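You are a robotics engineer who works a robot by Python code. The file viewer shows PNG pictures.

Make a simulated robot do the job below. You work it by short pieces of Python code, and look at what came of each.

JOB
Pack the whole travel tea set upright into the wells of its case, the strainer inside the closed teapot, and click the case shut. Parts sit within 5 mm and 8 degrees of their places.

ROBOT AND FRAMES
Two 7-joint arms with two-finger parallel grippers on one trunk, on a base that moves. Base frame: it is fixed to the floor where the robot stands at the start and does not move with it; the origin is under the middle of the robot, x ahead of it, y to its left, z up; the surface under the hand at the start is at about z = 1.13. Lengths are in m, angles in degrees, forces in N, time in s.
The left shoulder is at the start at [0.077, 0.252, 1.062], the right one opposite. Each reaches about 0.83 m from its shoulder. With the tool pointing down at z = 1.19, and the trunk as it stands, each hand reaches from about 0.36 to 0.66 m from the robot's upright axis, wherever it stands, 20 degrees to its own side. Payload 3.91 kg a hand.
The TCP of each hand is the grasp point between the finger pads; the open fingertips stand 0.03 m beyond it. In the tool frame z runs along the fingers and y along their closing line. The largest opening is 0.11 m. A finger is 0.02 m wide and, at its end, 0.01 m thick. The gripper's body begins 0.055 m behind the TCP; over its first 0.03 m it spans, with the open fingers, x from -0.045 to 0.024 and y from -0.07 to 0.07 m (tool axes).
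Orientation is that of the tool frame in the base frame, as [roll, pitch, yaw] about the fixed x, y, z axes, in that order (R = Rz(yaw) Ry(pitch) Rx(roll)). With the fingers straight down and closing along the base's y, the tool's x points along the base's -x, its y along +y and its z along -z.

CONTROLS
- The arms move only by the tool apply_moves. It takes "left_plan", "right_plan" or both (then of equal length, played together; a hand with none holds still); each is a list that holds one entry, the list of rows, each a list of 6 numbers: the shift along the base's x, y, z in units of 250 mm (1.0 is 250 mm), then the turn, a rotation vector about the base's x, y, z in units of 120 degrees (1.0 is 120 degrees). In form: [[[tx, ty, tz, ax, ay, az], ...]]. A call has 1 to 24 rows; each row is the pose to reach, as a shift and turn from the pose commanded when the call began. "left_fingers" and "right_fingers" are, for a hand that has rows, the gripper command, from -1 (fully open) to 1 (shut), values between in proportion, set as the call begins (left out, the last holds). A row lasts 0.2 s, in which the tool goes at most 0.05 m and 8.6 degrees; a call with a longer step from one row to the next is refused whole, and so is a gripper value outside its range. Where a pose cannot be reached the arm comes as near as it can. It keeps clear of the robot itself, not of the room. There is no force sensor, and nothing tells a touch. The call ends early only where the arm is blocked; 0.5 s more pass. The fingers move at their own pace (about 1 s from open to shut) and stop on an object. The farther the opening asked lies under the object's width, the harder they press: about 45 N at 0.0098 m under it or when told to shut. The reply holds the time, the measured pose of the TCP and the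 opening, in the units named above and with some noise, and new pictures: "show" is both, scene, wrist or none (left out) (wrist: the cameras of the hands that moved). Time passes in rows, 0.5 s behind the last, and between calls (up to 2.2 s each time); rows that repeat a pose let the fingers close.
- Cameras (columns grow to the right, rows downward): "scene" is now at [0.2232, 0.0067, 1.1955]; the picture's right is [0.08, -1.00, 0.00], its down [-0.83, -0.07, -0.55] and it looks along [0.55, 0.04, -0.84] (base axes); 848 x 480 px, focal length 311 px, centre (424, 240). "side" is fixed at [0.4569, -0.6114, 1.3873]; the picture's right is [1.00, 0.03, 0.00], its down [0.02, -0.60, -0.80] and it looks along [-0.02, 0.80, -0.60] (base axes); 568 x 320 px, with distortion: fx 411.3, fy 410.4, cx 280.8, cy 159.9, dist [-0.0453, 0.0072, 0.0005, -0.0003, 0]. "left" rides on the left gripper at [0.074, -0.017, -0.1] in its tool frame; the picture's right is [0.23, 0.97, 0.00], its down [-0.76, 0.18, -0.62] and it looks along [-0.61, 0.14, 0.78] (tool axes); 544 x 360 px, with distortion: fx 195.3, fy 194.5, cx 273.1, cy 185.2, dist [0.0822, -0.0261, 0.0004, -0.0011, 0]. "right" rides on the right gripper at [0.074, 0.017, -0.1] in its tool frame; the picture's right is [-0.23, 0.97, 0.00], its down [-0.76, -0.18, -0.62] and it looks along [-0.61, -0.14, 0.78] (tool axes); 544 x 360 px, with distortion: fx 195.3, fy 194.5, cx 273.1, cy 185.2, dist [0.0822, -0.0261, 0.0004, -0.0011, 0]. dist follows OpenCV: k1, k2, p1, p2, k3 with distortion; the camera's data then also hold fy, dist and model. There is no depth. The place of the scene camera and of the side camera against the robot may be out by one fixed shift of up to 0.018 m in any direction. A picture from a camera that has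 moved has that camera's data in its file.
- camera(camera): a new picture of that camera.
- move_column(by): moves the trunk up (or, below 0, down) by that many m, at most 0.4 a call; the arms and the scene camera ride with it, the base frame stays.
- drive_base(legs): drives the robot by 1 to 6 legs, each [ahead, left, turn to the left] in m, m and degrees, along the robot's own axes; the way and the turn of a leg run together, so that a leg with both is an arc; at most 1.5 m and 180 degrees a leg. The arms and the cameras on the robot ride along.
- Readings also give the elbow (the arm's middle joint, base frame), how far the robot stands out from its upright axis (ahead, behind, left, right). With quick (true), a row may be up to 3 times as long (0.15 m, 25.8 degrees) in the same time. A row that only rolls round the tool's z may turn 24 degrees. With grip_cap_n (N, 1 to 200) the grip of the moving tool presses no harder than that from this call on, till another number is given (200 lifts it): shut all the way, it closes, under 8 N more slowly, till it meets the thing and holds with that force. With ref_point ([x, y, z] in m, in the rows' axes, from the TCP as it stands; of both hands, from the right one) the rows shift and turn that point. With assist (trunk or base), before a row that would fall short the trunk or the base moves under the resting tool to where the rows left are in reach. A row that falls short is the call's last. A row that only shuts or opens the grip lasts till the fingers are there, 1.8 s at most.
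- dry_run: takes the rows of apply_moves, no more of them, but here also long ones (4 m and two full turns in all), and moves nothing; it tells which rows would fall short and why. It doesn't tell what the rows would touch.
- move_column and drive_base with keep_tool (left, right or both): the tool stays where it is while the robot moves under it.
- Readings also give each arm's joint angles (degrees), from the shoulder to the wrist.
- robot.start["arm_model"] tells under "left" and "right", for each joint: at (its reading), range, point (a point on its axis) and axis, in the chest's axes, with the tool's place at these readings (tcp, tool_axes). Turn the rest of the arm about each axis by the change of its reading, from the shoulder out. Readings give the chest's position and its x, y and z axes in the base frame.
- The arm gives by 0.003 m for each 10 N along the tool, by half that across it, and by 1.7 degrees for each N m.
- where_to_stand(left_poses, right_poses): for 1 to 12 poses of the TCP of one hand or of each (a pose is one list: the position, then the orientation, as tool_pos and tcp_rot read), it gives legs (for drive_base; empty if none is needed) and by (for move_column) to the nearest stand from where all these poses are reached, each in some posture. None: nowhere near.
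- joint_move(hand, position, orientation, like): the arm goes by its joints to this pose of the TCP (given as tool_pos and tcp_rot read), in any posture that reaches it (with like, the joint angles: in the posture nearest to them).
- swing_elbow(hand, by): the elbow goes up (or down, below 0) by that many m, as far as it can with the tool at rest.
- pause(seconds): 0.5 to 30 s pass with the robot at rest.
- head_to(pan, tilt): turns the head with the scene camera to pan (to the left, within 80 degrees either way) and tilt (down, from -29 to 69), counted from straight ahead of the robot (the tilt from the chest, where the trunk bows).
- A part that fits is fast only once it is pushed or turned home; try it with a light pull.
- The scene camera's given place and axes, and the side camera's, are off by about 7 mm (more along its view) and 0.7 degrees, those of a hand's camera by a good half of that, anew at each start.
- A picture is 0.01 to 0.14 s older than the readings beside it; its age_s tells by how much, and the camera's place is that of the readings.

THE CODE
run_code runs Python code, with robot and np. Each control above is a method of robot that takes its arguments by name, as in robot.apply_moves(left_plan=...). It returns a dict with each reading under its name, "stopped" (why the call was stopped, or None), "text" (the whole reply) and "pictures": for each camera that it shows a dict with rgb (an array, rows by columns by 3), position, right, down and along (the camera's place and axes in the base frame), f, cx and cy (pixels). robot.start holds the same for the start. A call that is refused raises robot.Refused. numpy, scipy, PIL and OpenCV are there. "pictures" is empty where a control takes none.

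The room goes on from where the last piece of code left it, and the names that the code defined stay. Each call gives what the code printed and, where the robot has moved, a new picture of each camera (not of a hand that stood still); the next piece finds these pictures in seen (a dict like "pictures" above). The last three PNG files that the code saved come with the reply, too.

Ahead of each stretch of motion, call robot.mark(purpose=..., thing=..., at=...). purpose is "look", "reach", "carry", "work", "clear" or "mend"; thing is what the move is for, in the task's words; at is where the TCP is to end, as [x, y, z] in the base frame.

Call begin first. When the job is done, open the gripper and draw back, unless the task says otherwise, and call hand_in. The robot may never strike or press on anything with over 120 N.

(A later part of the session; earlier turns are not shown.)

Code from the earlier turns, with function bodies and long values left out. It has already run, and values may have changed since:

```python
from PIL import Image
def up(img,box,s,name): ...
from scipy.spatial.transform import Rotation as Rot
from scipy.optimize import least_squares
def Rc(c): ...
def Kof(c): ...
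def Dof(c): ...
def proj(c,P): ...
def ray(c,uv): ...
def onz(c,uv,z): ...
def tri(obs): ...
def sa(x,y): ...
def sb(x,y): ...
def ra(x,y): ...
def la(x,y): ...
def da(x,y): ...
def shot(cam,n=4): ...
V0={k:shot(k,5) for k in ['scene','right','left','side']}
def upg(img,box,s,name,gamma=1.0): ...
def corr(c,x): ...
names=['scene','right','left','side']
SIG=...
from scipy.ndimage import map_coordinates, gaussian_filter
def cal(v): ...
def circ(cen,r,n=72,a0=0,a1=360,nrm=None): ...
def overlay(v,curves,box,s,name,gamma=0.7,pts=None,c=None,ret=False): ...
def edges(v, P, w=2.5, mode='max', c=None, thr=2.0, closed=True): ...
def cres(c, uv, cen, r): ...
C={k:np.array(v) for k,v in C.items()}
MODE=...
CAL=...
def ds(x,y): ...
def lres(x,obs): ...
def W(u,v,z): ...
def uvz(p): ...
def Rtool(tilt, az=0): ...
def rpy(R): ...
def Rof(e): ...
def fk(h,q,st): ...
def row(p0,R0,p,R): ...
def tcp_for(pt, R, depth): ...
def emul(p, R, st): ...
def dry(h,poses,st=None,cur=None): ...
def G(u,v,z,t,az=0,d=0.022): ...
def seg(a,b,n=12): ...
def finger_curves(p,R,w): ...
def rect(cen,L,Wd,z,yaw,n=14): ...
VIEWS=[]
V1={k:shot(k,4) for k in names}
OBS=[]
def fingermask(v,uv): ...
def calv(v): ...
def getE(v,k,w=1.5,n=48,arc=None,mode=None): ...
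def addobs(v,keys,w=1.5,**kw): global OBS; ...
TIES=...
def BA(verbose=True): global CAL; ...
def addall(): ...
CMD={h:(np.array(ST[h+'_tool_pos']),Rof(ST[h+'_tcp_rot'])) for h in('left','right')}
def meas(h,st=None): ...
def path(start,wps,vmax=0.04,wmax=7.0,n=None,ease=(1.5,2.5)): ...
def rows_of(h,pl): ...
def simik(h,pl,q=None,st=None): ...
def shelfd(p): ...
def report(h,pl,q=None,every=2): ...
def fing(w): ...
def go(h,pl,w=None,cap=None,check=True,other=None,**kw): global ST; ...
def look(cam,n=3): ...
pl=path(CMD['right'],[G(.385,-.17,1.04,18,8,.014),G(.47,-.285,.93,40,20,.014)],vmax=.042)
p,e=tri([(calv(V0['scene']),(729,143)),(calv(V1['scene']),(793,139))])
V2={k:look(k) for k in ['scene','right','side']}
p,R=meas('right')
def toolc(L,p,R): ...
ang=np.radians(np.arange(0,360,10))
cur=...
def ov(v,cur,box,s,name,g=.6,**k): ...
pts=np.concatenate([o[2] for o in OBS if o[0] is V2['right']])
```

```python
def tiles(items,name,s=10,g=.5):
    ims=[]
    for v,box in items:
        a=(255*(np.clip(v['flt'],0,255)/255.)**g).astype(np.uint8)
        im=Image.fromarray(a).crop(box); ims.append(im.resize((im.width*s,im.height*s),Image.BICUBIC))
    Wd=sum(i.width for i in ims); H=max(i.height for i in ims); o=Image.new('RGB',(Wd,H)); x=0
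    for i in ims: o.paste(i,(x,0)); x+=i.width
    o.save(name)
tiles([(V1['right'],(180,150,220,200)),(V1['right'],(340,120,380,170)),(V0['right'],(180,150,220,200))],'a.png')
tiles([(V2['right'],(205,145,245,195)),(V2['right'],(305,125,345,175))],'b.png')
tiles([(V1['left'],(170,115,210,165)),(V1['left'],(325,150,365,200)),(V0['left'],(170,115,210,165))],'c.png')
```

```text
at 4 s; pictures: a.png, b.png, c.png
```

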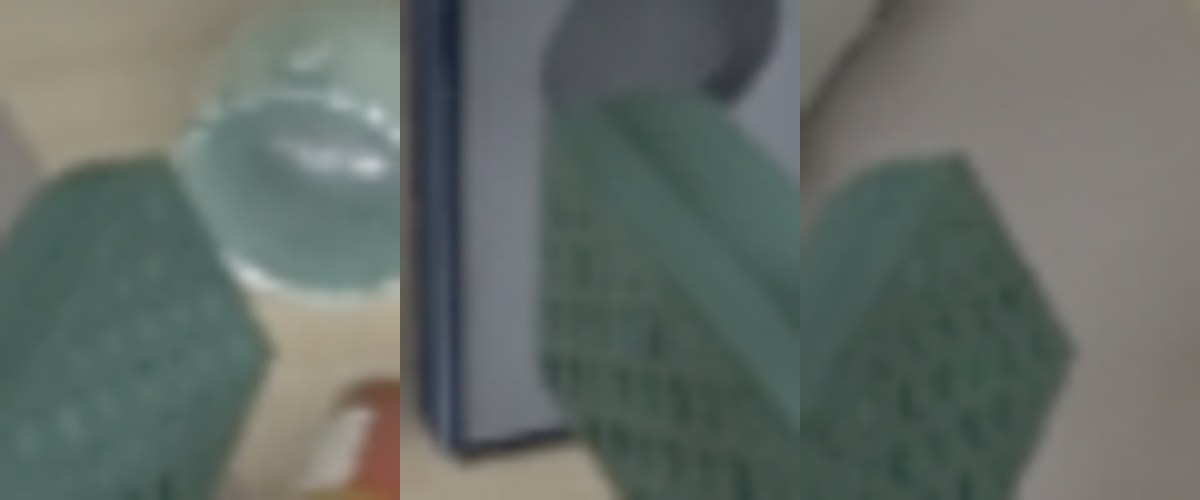

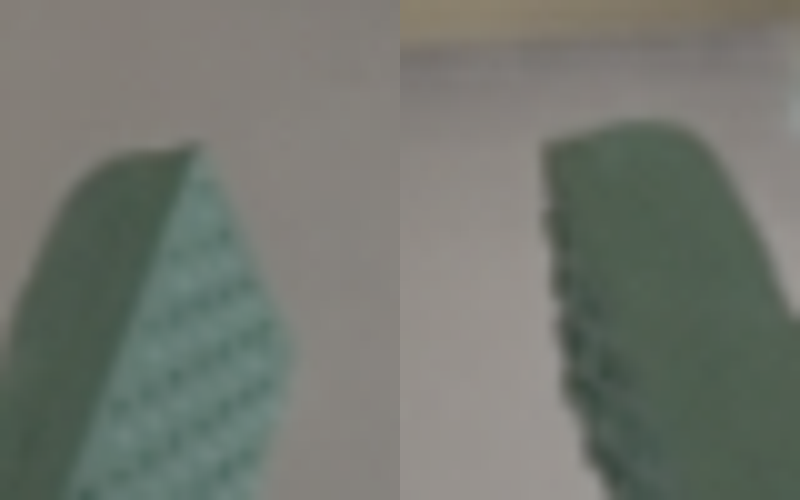

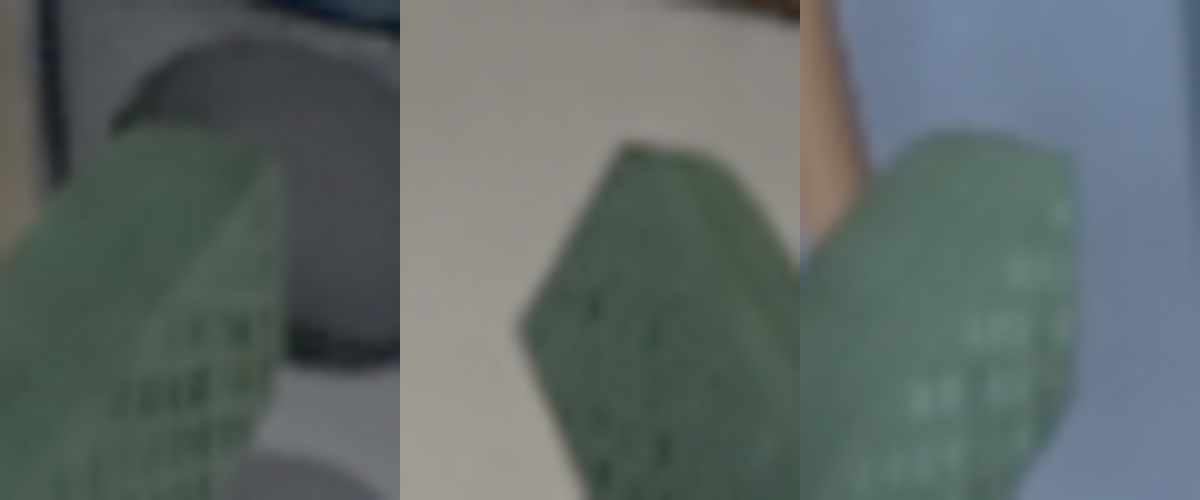

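```python
FO=[(V1['right'],.11,+1,-1,(196.4,165.1)),(V1['right'],.11,-1,-1,(207.6,185.2)),(V1['right'],.11,+1,+1,(354.6,131.3)),(V1['right'],.11,-1,+1,(354.0,157.2)),
    (V2['right'],.066,+1,-1,(225.0,159.0)),(V2['right'],.066,-1,-1,(234.8,180.3)),(V2['right'],.066,+1,+1,(319.0,139.4)),
    (V1['left'],.11,+1,-1,(197.7,130.0)),(V1['left'],.11,-1,-1,(197.8,154.5)),(V1['left'],.11,+1,+1,(347.2,164.1)),(V1['left'],.11,-1,+1,(336.8,182.7))]
def fres(cl,fp):
    r=[]
    for v,w,sx,sy,uv in FO:
        h=v['name']; p,R=meas(h,v['st']); c=corr(v,cl[h])
        r.append(proj(c,p+R@np.array([sx*fp[0],sy*(w/2+fp[2]),fp[1]]))[0]-uv)
    return np.concatenate(r)
s=least_squares(lambda fp:fres(CAL,fp),[.01,.026,0]); print(s.x,s.fun.round(1)); FP=s.x
for v in (V0['right'],V1['right'],V2['right'],V0['left'],V1['left']):
    p,R=meas(v['name'],v['st']); print(R.T@(v['position']-p),Rc(v)[2]@R)
import inspect
def BA(verbose=True):
    global CAL,FP
    ks=sorted({o[1] for o in OBS}); vs=[v for v in VIEWS if any(o[0] is v for o in OBS)]
    ki={k:24+4*j for j,k in enumerate(ks)}; o0=24+4*len(ks); vi={id(v):o0+6*j for j,v in enumerate(vs)}
    x0=np.r_[np.concatenate([CAL[n] for n in names]),np.concatenate([C[k] for k in ks]),np.concatenate([v.get('d',np.zeros(6)) for v in vs]),FP]
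    sv=np.array([np.radians(.06)]*3+[.0004]*3)
    def lin(x):
        N=len(x); H=np.zeros((N,N)); g=np.zeros(N)
        def prior(idx,sig,mu=None):
            for j,(i,s_) in enumerate(zip(idx,sig)): H[i,i]+=1/s_**2; g[i]+=(x[i]-(mu[j] if mu else 0))/s_**2
        for i,n in enumerate(names): prior(range(6*i,6*i+6),SIG[n])
        prior(range(N-3,N),[.001,.003,.0005],[.01,.027,0])
        for v in vs: prior(range(vi[id(v)],vi[id(v)]+6),sv*(.1 if v['name']=='side' else 1))
        for k in ks:
            for j in range(4): H[ki[k]+j,ki[k]+j]+=1/.02**2
        for a,b,dims in TIES:
            if a in ki and b in ki:
                for d in dims:
                    i,j=ki[a]+d,ki[b]+d; w=1/.0004**2; e=x[i]-x[j]
                    H[i,i]+=w;H[j,j]+=w;H[i,j]-=w;H[j,i]-=w;g[i]+=w*e;g[j]-=w*e
        idx=np.r_[6:18,N-3:N]; f=lambda y: fres({'right':y[:6],'left':y[6:12]},y[12:])/0.8
        r=f(x[idx]); J=np.stack([(f(x[idx]+1e-5*e)-r)/1e-5 for e in np.eye(15)],1); H[np.ix_(idx,idx)]+=J.T@J; g[idx]+=J.T@r
        for v,k,uv in OBS:
            ci=6*names.index(v['name']); di=vi[id(v)]
            cb=corr(v,x[ci:ci+6]); d=x[di:di+6]; cc=x[ki[k]:ki[k]+4]
            f=lambda d,cc: cres(corr(cb,d),uv,cc[:3],cc[3])
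            r=f(d,cc); Jd=np.stack([(f(d+1e-5*e,cc)-r)/1e-5 for e in np.eye(6)],1); Jc=np.stack([(f(d,cc+1e-5*e)-r)/1e-5 for e in np.eye(4)],1)
            J=np.c_[Jd,Jd,Jc]; idx=np.r_[ci:ci+6,di:di+6,ki[k]:ki[k]+4]
            w=1/(1+(r/.4)**2)/0.8**2
            H[np.ix_(idx,idx)]+=J.T@(J*w[:,None]); g[idx]+=J.T@(w*r)
        return H,g
    x=x0.copy()
    for it in range(6):
        H,g=lin(x); x=x-np.linalg.solve(H,g)
    sd_=np.sqrt(np.diag(np.linalg.inv(H)))
    CAL={n:x[6*i:6*i+6] for i,n in enumerate(names)}; FP=x[-3:]
    for k in ks: C[k]=x[ki[k]:ki[k]+4]
    for v in vs: v['d']=x[vi[id(v)]:vi[id(v)]+6]
    if verbose:
        for i,n in enumerate(names): print(n,np.degrees(CAL[n][:3]).round(2),(CAL[n][3:]*1000).round(1),'sd',(sd_[6*i+3:6*i+6]*1000).round(1))
        print('finger',FP,sd_[-3:],fres(CAL,FP).round(1))
        for k in ks: print(k,uvz(C[k][:3]),round(C[k][3],4),'sd',(sd_[ki[k]:ki[k]+3]*1000).round(1),[round(float(np.median(np.abs(cres(calv(v),uv,C[k][:3],C[k][3])))),2) for v,kk,uv in OBS if kk==k][-6:])
        print('view d', [(v['name'][:2],round(float(np.degrees(np.linalg.norm(v['d'][:3]))),2),round(float(np.linalg.norm(v['d'][3:])*1000),1)) for v in vs])
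BA()
```

```text
[0.0094 0.0259 0.    ] [ 1.4  0.3  1.5  0.1  1.6  0.2  1.3 -0.5 -0.4 -0.7 -0.7 -1.1  0.3 -1.4  2.9  1.4  2.6  0.7  2.8  0.3  2.1  0.7]
[ 0.0716  0.0155 -0.1013] [-0.607  -0.1401  0.7822]
[ 0.0724  0.0145 -0.1013] [-0.6082 -0.1407  0.7811]
[ 0.0705  0.0159 -0.1012] [-0.605  -0.1432  0.7833]
[ 0.0733 -0.018  -0.0995] [-0.6062  0.14    0.783 ]
[ 0.0736 -0.0189 -0.099 ] [-0.6062  0.1449  0.782 ]
scene [-0.08  0.08  1.06] [10.4  5.4 -3.9] sd [0.8 1.  1.1]
right [ 0.51 -0.25  0.15] [ 1.7 -4.2  5.7] sd [0.3 0.9 0.9]
left [ 0.25  0.08 -0.48] [ 0.5  1.2 -1.5] sd [0.4 0.9 1. ]
side [ 0.17 -0.28 -0.01] [-0.   1.9  2.3] sd [2.5 1.9 1.9]
finger [0.0095 0.0267 0.    ] [0.0002 0.0014 0.0004] [ 0.8  0.7  1.1  0.5  0.4  0.8  0.3  0.1 -1.  -0.4 -1.2 -0.7 -0.7 -0.9  0.2  0.4  0.1  0.   0.3 -0.4 -0.3  0.2]
caddytop [ 0.5887 -0.2476  0.8705] 0.0192 sd [0.9 0.7 1. ] [0.21, 0.18, 0.45, 0.19, 0.22]
cupA [ 0.3793 -0.0851  0.8411] 0.0297 sd [0.7 0.4 1. ] [0.11, 0.1, 0.08, 0.12, 0.14, 0.07]
cupB [ 0.3762 -0.2329  0.8411] 0.0297 sd [0.8 0.5 1. ] [0.08, 0.11, 0.1, 0.12, 0.08, 0.13]
cupC [ 0.5933 -0.1094  0.8411] 0.0301 sd [0.8 0.6 1. ] [0.16, 0.1, 0.19, 0.12, 0.37, 0.2]
potin [ 0.4774 -0.2085  0.857 ] 0.0277 sd [0.7 0.5 1. ] [0.3, 0.17, 0.15, 0.19, 0.11, 0.13]
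potlid [ 0.4782 -0.0991  0.8073] 0.0296 sd [0.7 0.5 1. ] [0.15, 0.14, 0.09, 0.2, 0.17, 0.14]
strainer [0.4784 0.2524 0.8334] 0.0305 sd [0.8 0.6 1.1] [0.15, 0.08, 0.1, 0.12, 0.16, 0.11]
strin [0.4785 0.2524 0.8335] 0.0246 sd [0.8 0.6 1.1] [0.07, 0.16, 0.09, 0.11, 0.2, 0.09]
wellL [0.3861 0.1526 0.8242] 0.0346 sd [0.7 0.5 1.1] [0.13, 0.09, 0.09, 0.1, 0.13, 0.07]
wellM [0.465  0.1525 0.8242] 0.0244 sd [0.7 0.5 1.1] [0.02, 0.08, 0.01, 0.09, 0.08, 0.07]
wellS [0.53   0.1524 0.8241] 0.0208 sd [0.8 0.6 1.1] [0.08, 0.1, 0.1, 0.08, 0.08, 0.06]
view d [('sc', 0.03, 0.5), ('ri', 0.05, 0.2), ('le', 0.03, 0.1), ('si', 0.0, 0.0), ('sc', 0.02, 0.3), ('ri', 0.04, 0.2), ('le', 0.03, 0.2), ('ri', 0.03, 0.2), ('sc', 0.01, 0.2)]
at 4 s; pictures: none, as the robot has not moved
```

```python
TC={}
def updT():
    for h in('left','right'):
        vs=[v for v in VIEWS if v['name']==h]; ts=[];Rs=[]
        for v in vs:
            p,R=meas(h,v['st']); ts.append(R.T@(v['position']-p)); Rs.append(Rot.from_matrix(Rc(v)@R))
        TC[h]=(np.mean(ts,0),Rot.concatenate(Rs).mean().as_matrix())
updT(); print(TC)
def hand(v):
    t,Rr=TC[v['name']]; R=Rr.T@Rc(v); R=Rot.from_matrix(R).as_matrix().T
    return np.array(v['position'])-R@t,R
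def fres(cl,fp):
    r=[]
    for v,w,sx,sy,uv in FO:
        h=v['name']; p,R=hand(v); c=corr(v,cl[h])
        r.append(proj(c,p+R@np.array([sx*fp[0],sy*(w/2+fp[2]),fp[1]]))[0]-uv)
    return np.concatenate(r)
for v in (V0['right'],V1['right'],V2['right']): print(hand(v)[0]-meas('right',v['st'])[0], rpy(hand(v)[1]),v['st']['right_tcp_rot'])
BA()
print('cmd',uvz(CMD['right'][0]),'hand',uvz(hand(V2['right'])[0]), 'prev hand',uvz(hand(V1['right'])[0]),uvz(meas('right',V1['right']['st'])[0]))
```

```text
{'left': (array([ 0.0734, -0.0185, -0.0993]), array([[ 0.2275,  0.9738, -0.001 ],
       [-0.7621,  0.1774, -0.6227],
       [-0.6062,  0.1425,  0.7825]])), 'right': (array([ 0.0715,  0.0153, -0.1013]), array([[-0.2266,  0.974 ,  0.0003],
       [-0.7619, -0.1771, -0.623 ],
       [-0.6068, -0.1413,  0.7822]]))}
[-0.0001  0.0003  0.    ] [179.9586   0.0097 179.9644] [180.0, 0.0, 179.9]
[-0.0006 -0.0008  0.0002] [ 179.9403    0.1169 -172.7174] [180.0, 0.0, -172.7]
[0.0005 0.0007 0.0004] [-179.9387   40.0734 -152.5617] [-180.0, 40.2, -152.5]
scene [-0.08  0.08  1.06] [10.5  5.5 -4.1] sd [0.8 1.  1.1]
right [ 0.52 -0.26  0.14] [ 1.5 -4.1  5.5] sd [0.3 0.9 0.9]
left [ 0.25  0.07 -0.49] [ 0.5  1.  -1.8] sd [0.4 0.9 1. ]
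side [ 0.17 -0.29 -0.01] [-0.1  2.   1.8] sd [2.5 1.9 1.9]
finger [0.0095 0.0267 0.0001] [0.0002 0.0014 0.0004] [-0.3  0.   0.1  0.2 -0.2  0.1 -0.3 -0.3  0.1  0.2 -0.2 -0.1  0.3 -0.2  0.1  0.4  0.1  0.2  0.4 -0.6 -0.2  0.1]
caddytop [ 0.5886 -0.2478  0.8706] 0.0192 sd [0.9 0.7 1. ] [0.21, 0.18, 0.45, 0.19, 0.22]
cupA [ 0.3791 -0.0853  0.8411] 0.0297 sd [0.7 0.4 1. ] [0.11, 0.1, 0.08, 0.12, 0.14, 0.08]
cupB [ 0.3761 -0.2332  0.8411] 0.0297 sd [0.8 0.5 1. ] [0.07, 0.12, 0.1, 0.12, 0.08, 0.14]
cupC [ 0.5932 -0.1097  0.8411] 0.0301 sd [0.8 0.6 1. ] [0.15, 0.1, 0.19, 0.12, 0.35, 0.2]
potin [ 0.4772 -0.2088  0.857 ] 0.0277 sd [0.7 0.5 1. ] [0.3, 0.17, 0.15, 0.2, 0.11, 0.13]
potlid [ 0.4781 -0.0993  0.8073] 0.0296 sd [0.7 0.5 1. ] [0.15, 0.14, 0.08, 0.2, 0.17, 0.14]
strainer [0.4782 0.2523 0.8333] 0.0305 sd [0.8 0.6 1.1] [0.15, 0.09, 0.1, 0.12, 0.16, 0.11]
strin [0.4783 0.2523 0.8335] 0.0246 sd [0.8 0.6 1.1] [0.08, 0.16, 0.09, 0.11, 0.2, 0.09]
wellL [0.3859 0.1525 0.8242] 0.0346 sd [0.7 0.5 1.1] [0.13, 0.09, 0.09, 0.1, 0.13, 0.07]
wellM [0.4648 0.1523 0.8242] 0.0245 sd [0.7 0.5 1.1] [0.02, 0.08, 0.01, 0.09, 0.08, 0.07]
wellS [0.5298 0.1522 0.8241] 0.0208 sd [0.8 0.6 1.1] [0.08, 0.1, 0.1, 0.08, 0.08, 0.06]
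view d [('sc', 0.03, 0.5), ('ri', 0.04, 0.2), ('le', 0.03, 0.1), ('si', 0.0, 0.0), ('sc', 0.02, 0.3), ('ri', 0.04, 0.2), ('le', 0.03, 0.2), ('ri', 0.02, 0.1), ('sc', 0.02, 0.2)]
cmd [ 0.4615 -0.2881  0.9407] hand [ 0.4611 -0.2893  0.9399] prev hand [ 0.3295 -0.0229  1.1525] [ 0.3303 -0.0222  1.1523]
at 4 s; pictures: none, as the robot has not moved
```

```python
def sync(h,v): CMD[h]=hand(v)
sync('right',V2['right'])
def at(k): return uvz(C[k][:3])
cu,cv_,cz=at('caddytop')
pl=path(CMD['right'],[G(cu-.05,cv_-.018,.885,40,20,.014),G(cu,cv_,.849,40,20,.014)],vmax=.035)
r=go('right',pl)
V3={k:look(k) for k in ['scene','right','side']}
p,R=hand(V3['right']); print('hand-cmd',uvz(p-CMD['right'][0])*1000)
cc=C['caddytop']
cur=[circ(cc[:3],cc[3],36),circ([*cc[:2],.8005],.0188,36),circ([*cc[:2],.853],.019,36)]
ov(V3['right'],cur,(170,20,400,240),4.5,'a.png')
```

```text
right t 6.0 stopped None tcp [ 0.58   -0.2513  0.8584] err mm [-0.2 -0.4 -1.3] rot err [-0.   0.   0.1] w 0.0657 q [111.8, 52.0, -84.8, 89.9, -111.6, 49.4, -156.1] elbow [ 0.203 -0.457  1.023]
{"right joints allow a turn about the tool's z of": [360.0, -20.0]}
hand-cmd [-0.7072 -0.2546 -1.2428]
at 6 s; pictures: scene, right, side, a.png
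```

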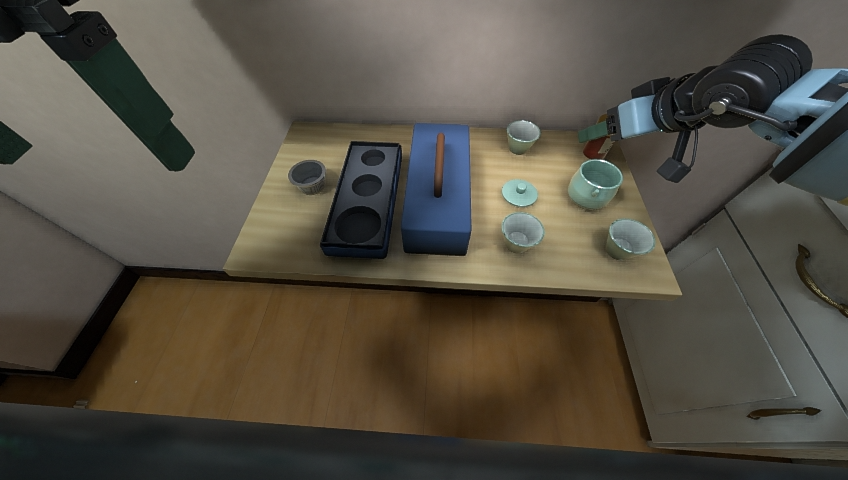

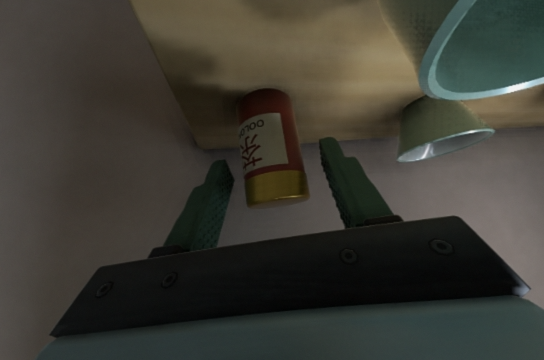

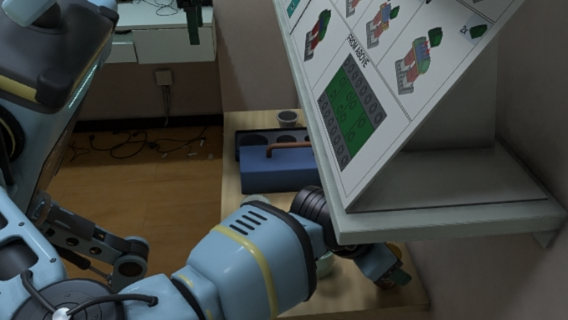

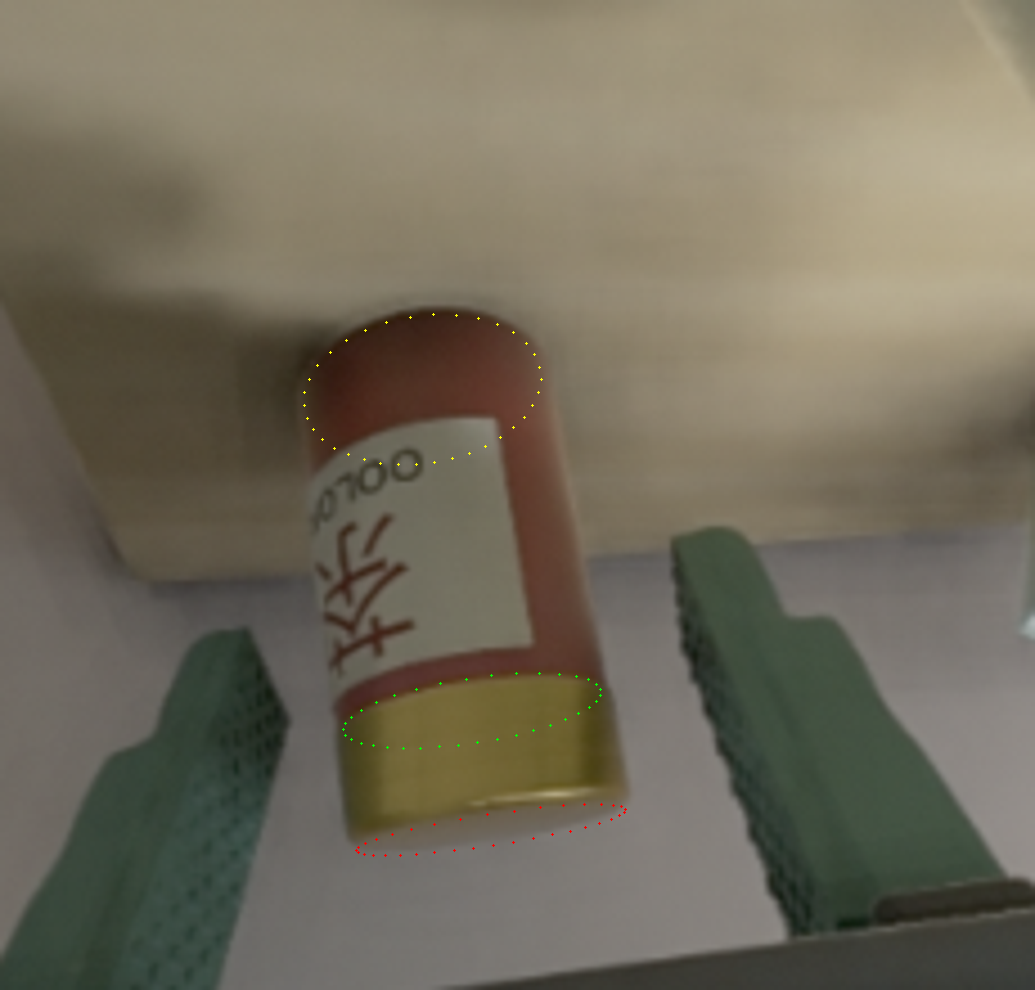

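```python
r=go('right',[CMD['right']],w=0,cap=18,check=False)
V4={k:look(k) for k in ['right']}
p,R=hand(V4['right']); print('hand-cmd',uvz(p-CMD['right'][0])*1000)
cur=[circ(cc[:3],.0195,36),circ([*cc[:2],.8005],.0195,36),circ([*cc[:2],.853],.0195,36)]
ov(V4['right'],cur,(190,60,380,230),6,'a.png')
addobs(V3['right'],['potin','cupC'],w=3); print([ (k,len(uv),np.median(np.abs(cres(calv(v),uv,C[k][:3],C[k][3])))) for v,k,uv in OBS if v is V3['right']])
ov(V3['right'],[circ(C[k][:3],C[k][3],72) for k in('potin','cupC')],(360,0,544,180),5,'b.png',pts=np.concatenate([o[2] for o in OBS if o[0] is V3['right']]))
```

```text
right t 7.6 stopped None tcp [ 0.5803 -0.2514  0.8584] err mm [ 0.1 -0.5 -1.3] rot err [-0.11 -0.15  0.07] w 0.0395 q [111.8, 51.9, -84.8, 89.9, -111.6, 49.4, -156.1] elbow [ 0.203 -0.457  1.023]
{"right joints allow a turn about the tool's z of": [360.0, -20.0]}
hand-cmd [-0.388  -0.3204 -1.2848]
[('cupC', 46, np.float64(0.9792819246207887))]
at 8 s; pictures: scene, right, side, a.png, b.png
```

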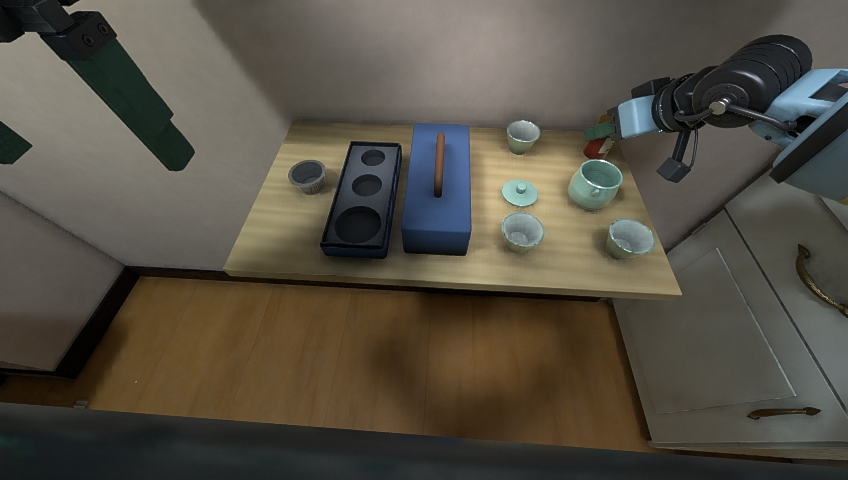

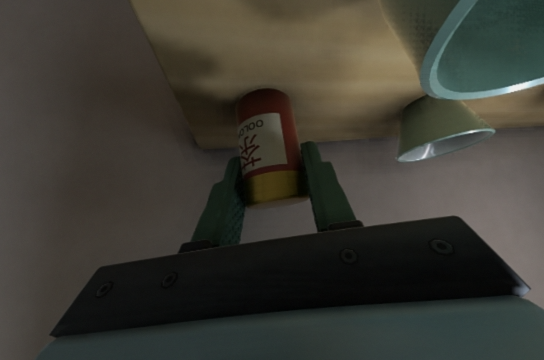

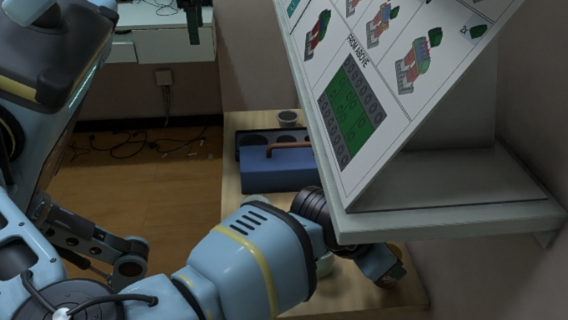

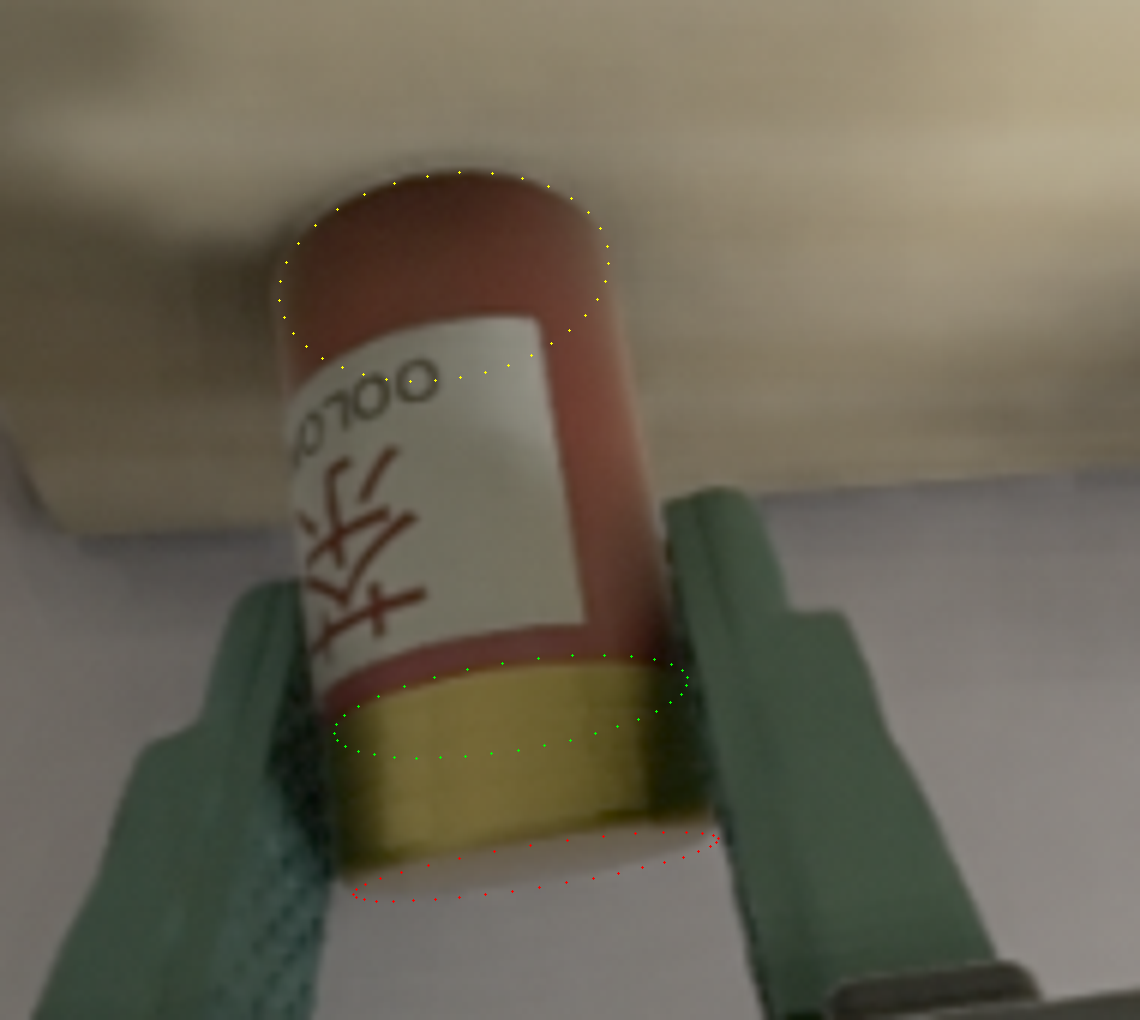

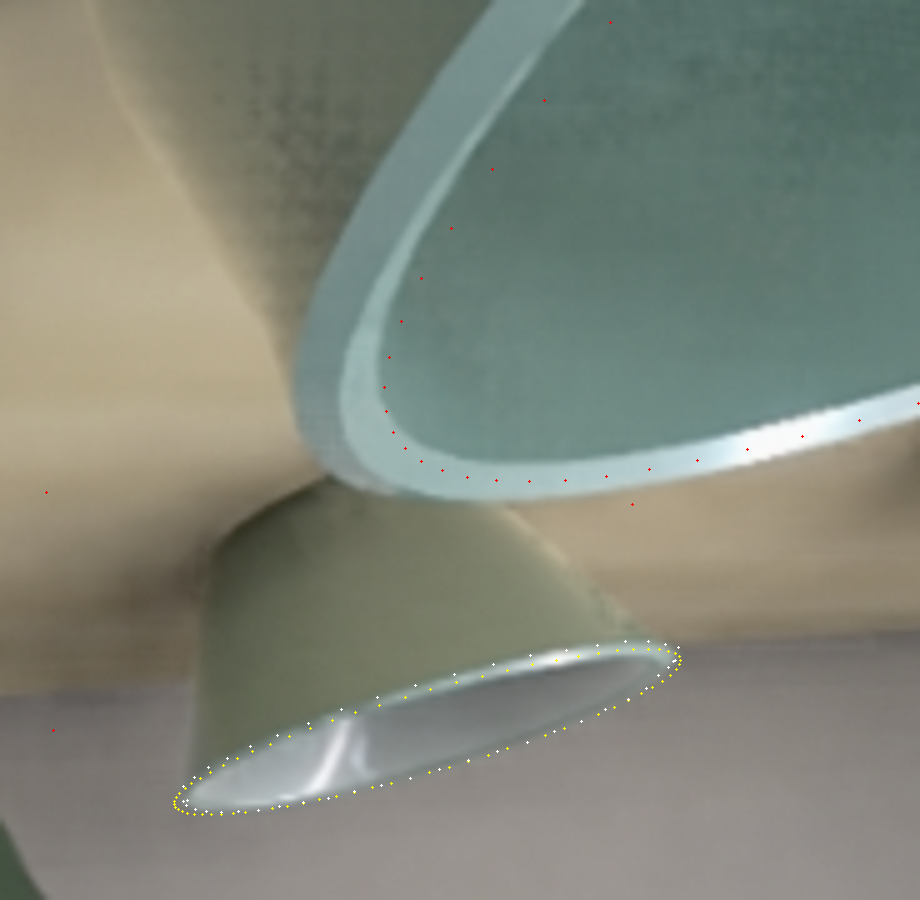

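```python
OBS=[o for o in OBS if o[0] is not V3['right']]
c=calv(V3['right']); P=circ(C['potin'][:3],C['potin'][3],144); P=P[((P-c['position'])@c['along'])>.025]; uv=proj(c,P); P=P[(uv[:,0]<540)&(uv[:,1]>5)&(uv[:,0]>400)]
def edges_pts(v,P,cen,w,mode,c=None):
    # open arc; normals point away from the centre's image
    c=c or calv(v); out=[]
    for p_ in P:
        d=p_-cen; t=np.cross([0,0,1],d); t/=np.linalg.norm(t)
        a=proj(c,p_)[0]; tt=proj(c,p_+1e-4*t)[0]-a; tt/=np.linalg.norm(tt); nn=np.array([tt[1],-tt[0]])
        if nn@(proj(c,p_+1e-3*d)[0]-a)<0: nn=-nn
        ss=np.arange(-w-1,w+1.01,.1); prof=0; img=v['flt']
        for o in(-.7,0,.7):
            q=a+ss[:,None]*nn+o*tt
            prof=prof+np.stack([map_coordinates(img[...,k],[q[:,1]-.5,q[:,0]-.5],order=1,mode='nearest') for k in range(3)],1)/3
        g=np.gradient(gaussian_filter(prof,(5,0)),0.1,axis=0)
        m={'max':np.linalg.norm(g,axis=1)/1.73,'up':g.mean(1),'down':-g.mean(1),'wood':g@np.array([.7,0,-.7])}[mode] if isinstance(mode,str) else g@np.array(mode)
        m2=m[10:-10]; i=np.argmax(m2)
        if 0<i<len(m2)-1 and m2[i]>1.2: out.append(a+ss[10+i]*nn)
    return np.array(out).reshape(-1,2)
uv=edges_pts(V3['right'],P[::2],C['potin'][:3],9,'up'); print(len(uv),cres(c,uv,C['potin'][:3],C['potin'][3]).round(1))
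OBS.append((V3['right'],'potin',uv)); updT(); BA()
sync('right',V4['right'])
ZT=0.8005
p,R=CMD['right']; OFF=R.T@(np.r_[C['caddytop'][:2],ZT]-p); print('caddy bottom in tool',OFF)
def Hh(u,v,z,t,az,off=None):
    R=Rtool(t,az); return W(u,v,z)-R@(OFF if off is None else off),R
su,sv_,sz=at('wellS')
wps=[Hh(.584,-.251,.818,40,20),Hh(.535,-.285,.838,40,20),Hh(.475,-.283,.868,40,19),Hh(.42,-.2,.905,40,17),Hh(.403,-.06,.92,40,15),Hh(.408,.05,.92,40,14),Hh(.445,.13,.89,40,12),Hh(.505,.15,.852,40,12),Hh(su,sv_,.838,40,12)]
pl=path(CMD['right'],wps,vmax=.04,ease=(3,3)); print(len(pl)); report('right',pl); print(robot.dry_run(right_plan=[rows_of('right',pl)])['text'])
```

```text
23 [ 3.6  3.8  3.8  3.8  3.9  3.5  3.8  3.7  3.6  3.8 -5.8 -5.4 -4.5 -3.9 -3.3 -2.4 -1.2  0.3  1.5  2.4  3.   3.6  3.7]
scene [-0.11  0.1   1.06] [10.6  5.5 -4.1] sd [0.8 1.  1. ]
right [ 0.58 -0.3   0.12] [ 1.6 -3.8  5.6] sd [0.3 0.9 0.8]
left [ 0.28  0.07 -0.48] [ 0.5  1.1 -1.6] sd [0.4 0.9 0.9]
side [ 0.16 -0.28  0.  ] [-0.2  2.2  1.5] sd [2.5 1.9 1.7]
finger [0.0095 0.0265 0.0001] [0.0002 0.0013 0.0003] [-0.3  0.   0.1  0.1 -0.2  0.1 -0.3 -0.3  0.1  0.2 -0.2 -0.1  0.2 -0.2  0.1  0.5  0.1  0.2  0.4 -0.5 -0.2  0.2]
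caddytop [ 0.5886 -0.2482  0.8702] 0.0192 sd [0.9 0.6 1. ] [0.21, 0.18, 0.46, 0.2, 0.22]
cupA [ 0.379  -0.0855  0.8407] 0.0297 sd [0.7 0.4 1. ] [0.11, 0.11, 0.09, 0.12, 0.14, 0.07]
cupB [ 0.3759 -0.2335  0.8408] 0.0297 sd [0.8 0.5 1. ] [0.07, 0.12, 0.09, 0.11, 0.07, 0.14]
cupC [ 0.5932 -0.1099  0.8407] 0.0302 sd [0.8 0.5 1. ] [0.14, 0.1, 0.18, 0.12, 0.35, 0.2]
potin [ 0.4772 -0.209   0.8567] 0.0277 sd [0.7 0.4 0.9] [0.16, 0.15, 0.19, 0.12, 0.14, 0.09]
potlid [ 0.478  -0.0995  0.8069] 0.0296 sd [0.7 0.4 1. ] [0.14, 0.14, 0.08, 0.2, 0.18, 0.14]
strainer [0.4782 0.2523 0.8329] 0.0305 sd [0.8 0.6 1.1] [0.15, 0.09, 0.1, 0.12, 0.16, 0.11]
strin [0.4784 0.2523 0.833 ] 0.0246 sd [0.8 0.6 1.1] [0.07, 0.16, 0.09, 0.11, 0.2, 0.09]
wellL [0.3859 0.1524 0.8238] 0.0346 sd [0.7 0.4 1. ] [0.12, 0.09, 0.09, 0.11, 0.14, 0.07]
wellM [0.4648 0.1522 0.8238] 0.0245 sd [0.7 0.5 1. ] [0.02, 0.08, 0.01, 0.09, 0.07, 0.07]
wellS [0.5298 0.1522 0.8236] 0.0208 sd [0.8 0.5 1. ] [0.08, 0.09, 0.1, 0.08, 0.08, 0.06]
view d [('sc', 0.04, 0.5), ('ri', 0.04, 0.1), ('le', 0.03, 0.1), ('si', 0.0, 0.0), ('sc', 0.02, 0.3), ('ri', 0.05, 0.3), ('le', 0.03, 0.2), ('ri', 0.04, 0.3), ('sc', 0.02, 0.2), ('ri', 0.0, 0.4)]
caddy bottom in tool [0.0302 0.     0.0503]
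21
0 tcp [ 0.579 -0.252  0.865] wr [ 0.464 -0.293  1.01 ] el [ 0.2  -0.46  1.03] shelf wr 0.106 fore 0.104 cam [ 0.459 -0.277  0.894] [ 112.   52.  -85.   91. -111.   50. -156.] 
2 tcp [ 0.546 -0.279  0.889] wr [ 0.432 -0.321  1.035] el [ 0.17 -0.49  1.04] shelf wr 0.083 fore 0.083 cam [ 0.427 -0.304  0.918] [ 114.   60.  -84.   98. -109.   52. -157.] 
4 tcp [ 0.476 -0.287  0.921] wr [ 0.361 -0.327  1.066] el [ 0.12 -0.52  1.05] shelf wr 0.099 fore 0.099 cam [ 0.357 -0.311  0.95 ] [ 116.   71.  -82.  115. -110.   57. -150.] 
6 tcp [ 0.426 -0.242  0.952] wr [ 0.31  -0.279  1.098] el [ 0.12 -0.52  1.06] shelf wr 0.139 fore 0.139 cam [ 0.305 -0.262  0.981] [ 120.   71.  -80.  128. -113.   66. -136.] 
8 tcp [ 0.403 -0.168  0.969] wr [ 0.286 -0.202  1.115] el [ 0.17 -0.49  1.07] shelf wr 0.161 fore 0.161 cam [ 0.282 -0.186  0.998] [ 123.   60.  -80.  133. -116.   76. -120.] 
10 tcp [ 0.395 -0.09   0.977] wr [ 0.277 -0.122  1.123] el [ 0.24 -0.43  1.08] shelf wr 0.170 fore 0.170 cam [ 0.273 -0.105  1.006] [ 125.   44.  -80.  132. -119.   85. -108.] 
12 tcp [ 0.395 -0.011  0.978] wr [ 0.277 -0.041  1.124] el [ 0.29 -0.35  1.09] shelf wr 0.170 fore 0.164 cam [ 0.274 -0.025  1.007] [ 126.   29.  -82.  125. -121.   90.  -99.] 
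14 tcp [0.403 0.068 0.976] wr [0.285 0.039 1.121] el [ 0.31 -0.27  1.09] shelf wr 0.162 fore 0.140 cam [0.282 0.056 1.005] [ 126.   14.  -84.  114. -123.   92.  -96.] 
16 tcp [0.439 0.13  0.946] wr [0.319 0.105 1.091] el [ 0.31 -0.2   1.08] shelf wr 0.130 fore 0.130 cam [0.317 0.122 0.975] [ 124.    3.  -87.   98. -127.   87.  -97.] 
18 tcp [0.498 0.148 0.909] wr [0.379 0.123 1.054] el [ 0.31 -0.18  1.05] shelf wr 0.092 fore 0.092 cam [0.376 0.14  0.938] [ 121.   -1.  -90.   82. -130.   78. -105.] 
20 tcp [0.521 0.15  0.896] wr [0.401 0.125 1.042] el [ 0.31 -0.17  1.05] shelf wr 0.087 fore 0.087 cam [0.399 0.142 0.925] [ 120.   -2.  -90.   76. -130.   75. -108.] 
every row is in reach
at 8 s; pictures: scene, side
```

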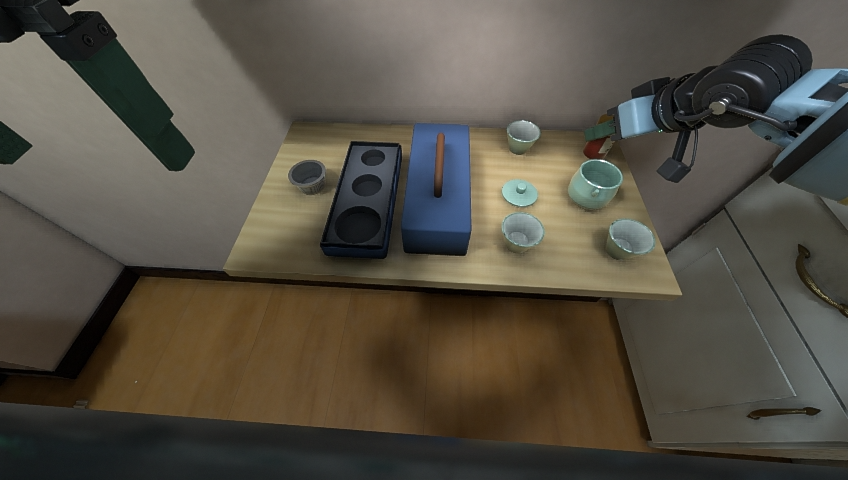

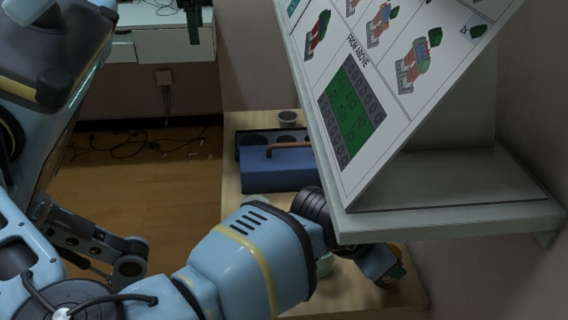

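```python
robot.mark(purpose='carry',thing='tea caddy',at=[float(x) for x in Hh(su,sv_,.805,40,12)[0]])
r=go('right',pl,check=False)
V5={k:look(k) for k in ['scene','right','left']}
p,R=hand(V5['right']); print('hand-cmd',uvz(p-CMD['right'][0])*1000, 'bottom',uvz(p+R@OFF))
b=p+R@OFF
cur=[circ(b,.02,36),circ(b+[0,0,.0697],.02,36),circ(b+[0,0,.0525],.02,36)]+[circ(C[k][:3],C[k][3],48) for k in('wellS','wellM','wellL')]
ov(V5['right'],cur,(150,0,400,230),5,'a.png',.55)
ov(V5['scene'],cur,(300,100,450,270),6,'b.png',.55)
```

```text
right t 12.1 stopped None tcp [0.5223 0.1501 0.8993] err mm [ 1.4 -0.1  3.4] rot err [ 0.05  0.11 -0.04] w 0.0394 q [121.1, -2.5, -90.9, 75.8, -128.8, 74.1, -107.8] elbow [ 0.312 -0.171  1.052]
{"right joints allow a turn about the tool's z of": [300.0, -70.0]}
hand-cmd [-0.0768  0.9545  1.7366] bottom [0.5297 0.1532 0.8397]
at 12 s; pictures: scene, right, side, a.png, b.png
```

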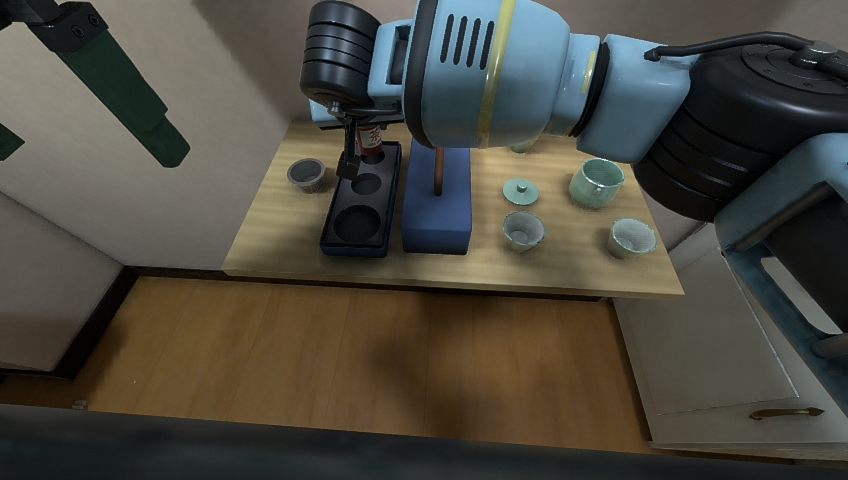

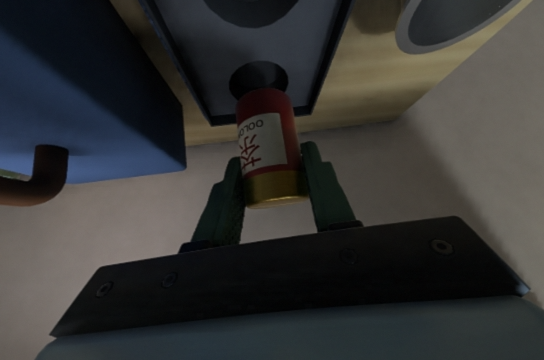

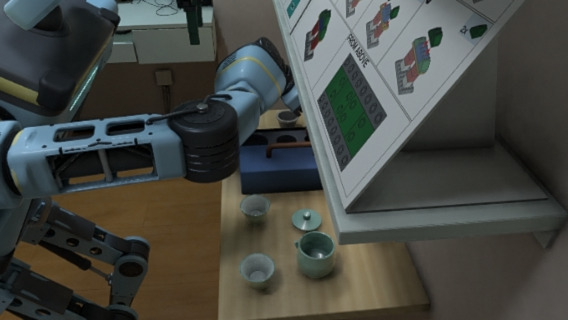

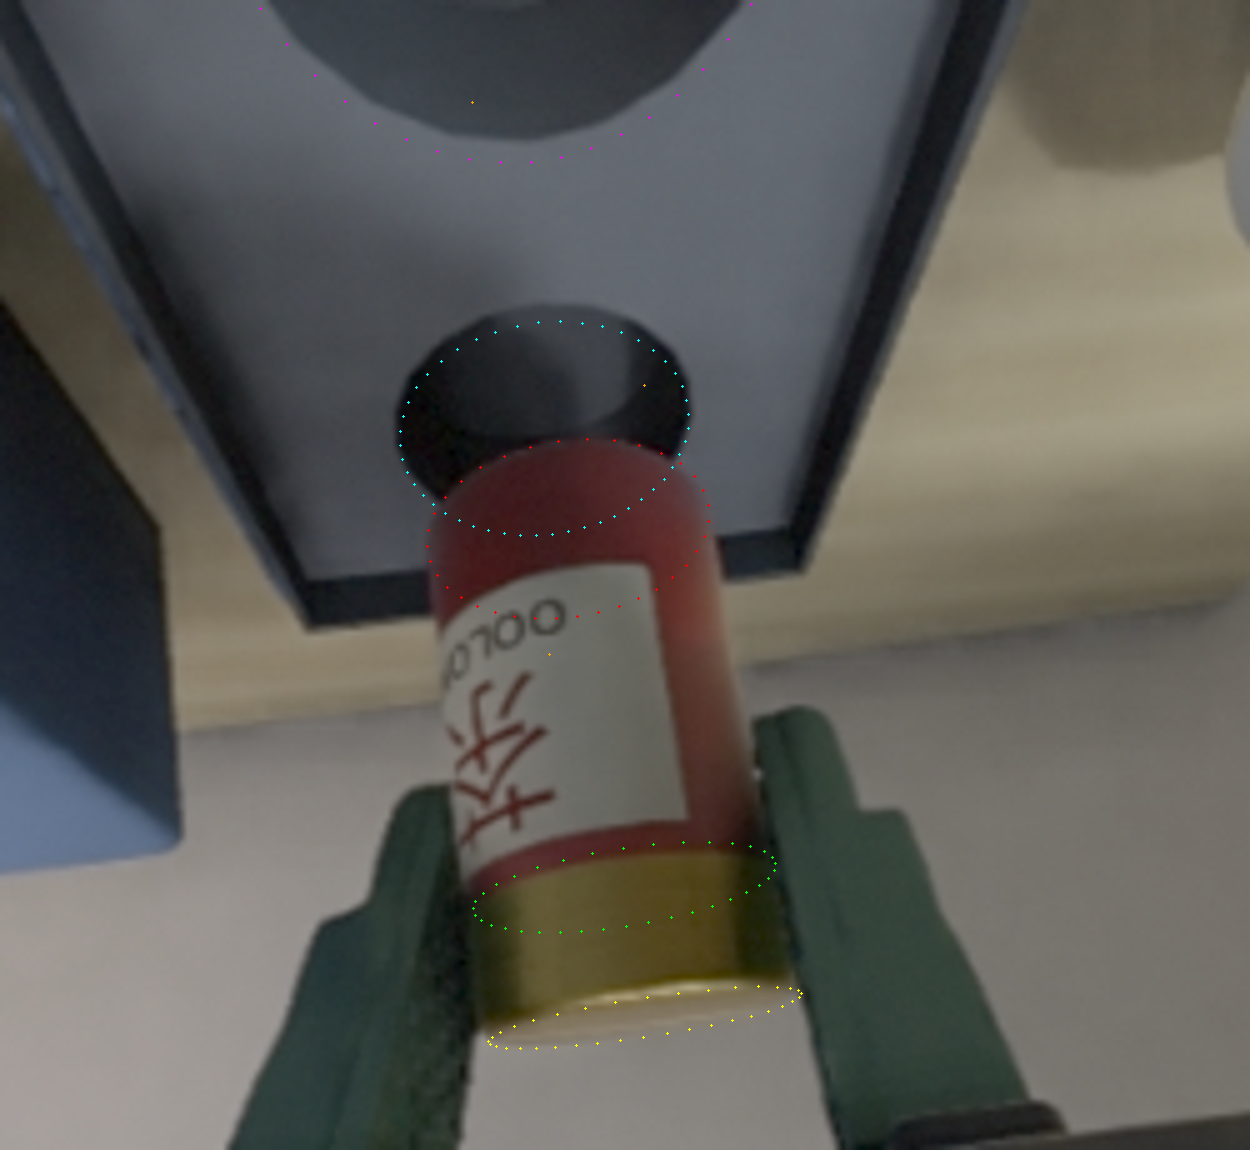

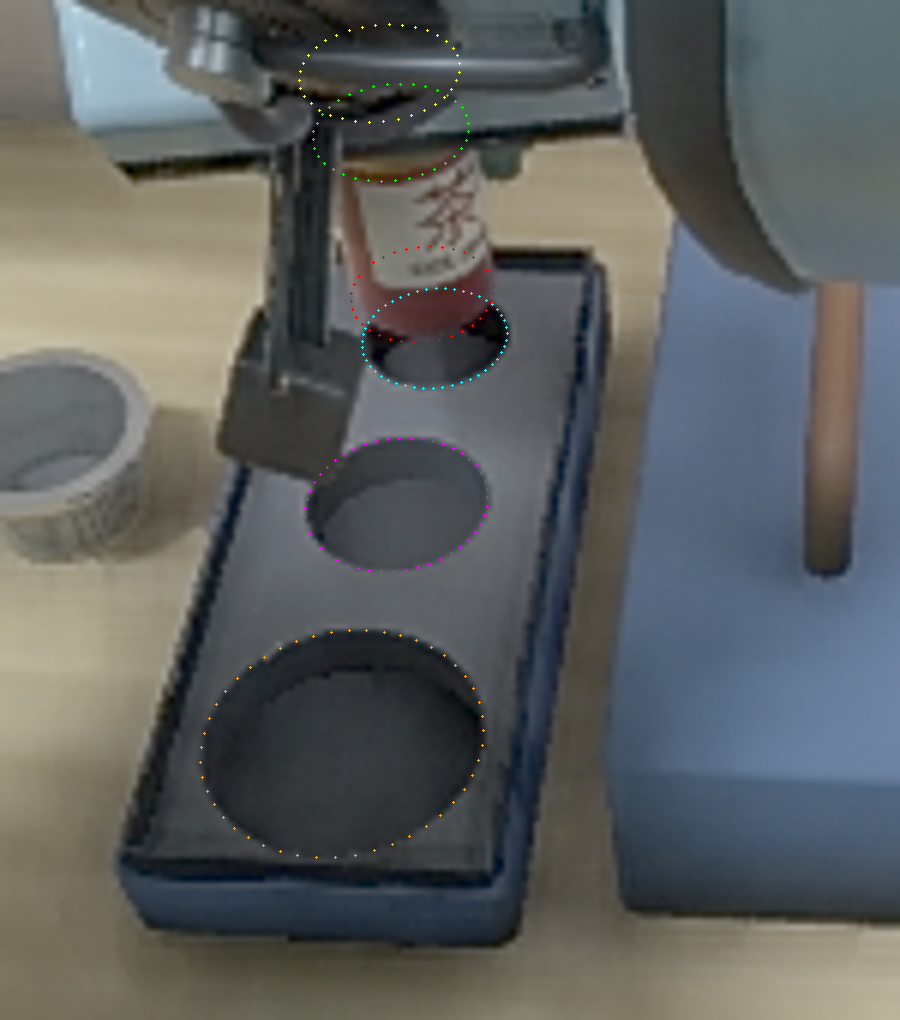

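```python
def arcP(k,a0,a1,n,r=None,dz=0): return circ(C[k][:3]+[0,0,dz],r or C[k][3],n,a0+7.3,a1+7.3)
def inimg(v,P,m=4):
    c=calv(v); uv=proj(c,P); H,Wd=v['rgb'].shape[:2]
    X=(P-c['position'])@Rc(c).T
    ok=(X[:,2]>.02)&(np.hypot(X[:,0],X[:,1])/np.maximum(X[:,2],1e-6)<1.7)&(uv[:,0]>m)&(uv[:,0]<Wd-m)&(uv[:,1]>m)&(uv[:,1]<H-m)
    return P[ok]
def setobs(v,k,uv):
    global OBS
    if not any(v is q for q in VIEWS): VIEWS.append(v)
    OBS=[o for o in OBS if not(o[0] is v and o[1]==k)]
    if len(uv)>=5: OBS.append((v,k,uv))
def addarc(v,k,a0,a1,n=40,w=3,mode=None):
    P=inimg(v,arcP(k,a0,a1,n))
    uv=edges_pts(v,P,C[k][:3],w,mode or MODE[k.split('#')[0]]) if len(P) else np.zeros((0,2))
    if len(uv): uv=uv[fingermask(v,uv)]
    setobs(v,k,uv); return uv
v=V5['right']
e=[addarc(v,'wellS',80,290,40,6),addarc(v,'wellM',-90,90,50,7),addarc(v,'strin',0,359,72,6)]
def fitview(v,sr=.25,stt=.003,freeR=()):
    ob=[(k,uv) for vv,k,uv in OBS if vv is v]
    def f(x):
        c=corr(cal(v),x[:6]); rr={k:x[6+i] for i,k in enumerate(freeR)}
        return np.concatenate([cres(c,uv,C[k][:3],C[k][3]+rr.get(k,0))/.6 for k,uv in ob]+[x[:3]/np.radians(sr),x[3:6]/stt,x[6:]/.0005])
    s=least_squares(f,np.zeros(6+len(freeR)),loss='soft_l1',x_scale=.001); c=corr(cal(v),s.x[:6])
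    print('rot',np.degrees(s.x[:3]).round(2),'shift uvz mm',(uvz(c['position']-cal(v)['position'])*1000).round(1),'dr',s.x[6:]*1000,[(k,len(uv),round(float(np.median(abs(cres(c,uv,C[k][:3],C[k][3])))),2)) for k,uv in ob])
    v['d']=s.x[:6]; return c
def toolpt(v,off):
    # a point fixed in the tool, by the fitted camera of this view
    p,R=hand(v); c0=cal(v); X=Rc(c0)@(p+R@off-c0['position']); c=calv(v); return c['position']+Rc(c).T@X
fitview(v); print(uvz(toolpt(v,OFF))-at('wellS'))
fitview(v,freeR=('wellS','wellM','strin')); print(uvz(toolpt(v,OFF))-at('wellS'))
b=toolpt(v,OFF)
ov(v,[circ(b,.02,36)]+[circ(C[k][:3],C[k][3],72) for k in('wellS','wellM','strin')],(150,0,544,140),4,'a.png',.55,pts=np.concatenate(e))
ov(V5['left'],[circ(b,.02,36)]+[circ(C[k][:3],C[k][3],36) for k in('wellS','wellM','strin')],(130,90,290,220),7,'b.png',.55)
```

```text
rot [-0.32  0.06 -0.18] shift uvz mm [ 1.6  0.3 -0.4] dr [] [('wellS', 40, 0.36), ('wellM', 34, 0.16), ('strin', 35, 0.49)]
[0.0019 0.0012 0.0164]
rot [ 0.06  0.02 -0.1 ] shift uvz mm [2.5 0.1 0.1] dr [0.1961 0.2175 0.2531] [('wellS', 40, 0.28), ('wellM', 34, 0.41), ('strin', 35, 0.53)]
[0.0022 0.0012 0.0161]
at 12 s; pictures: a.png, b.png
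```

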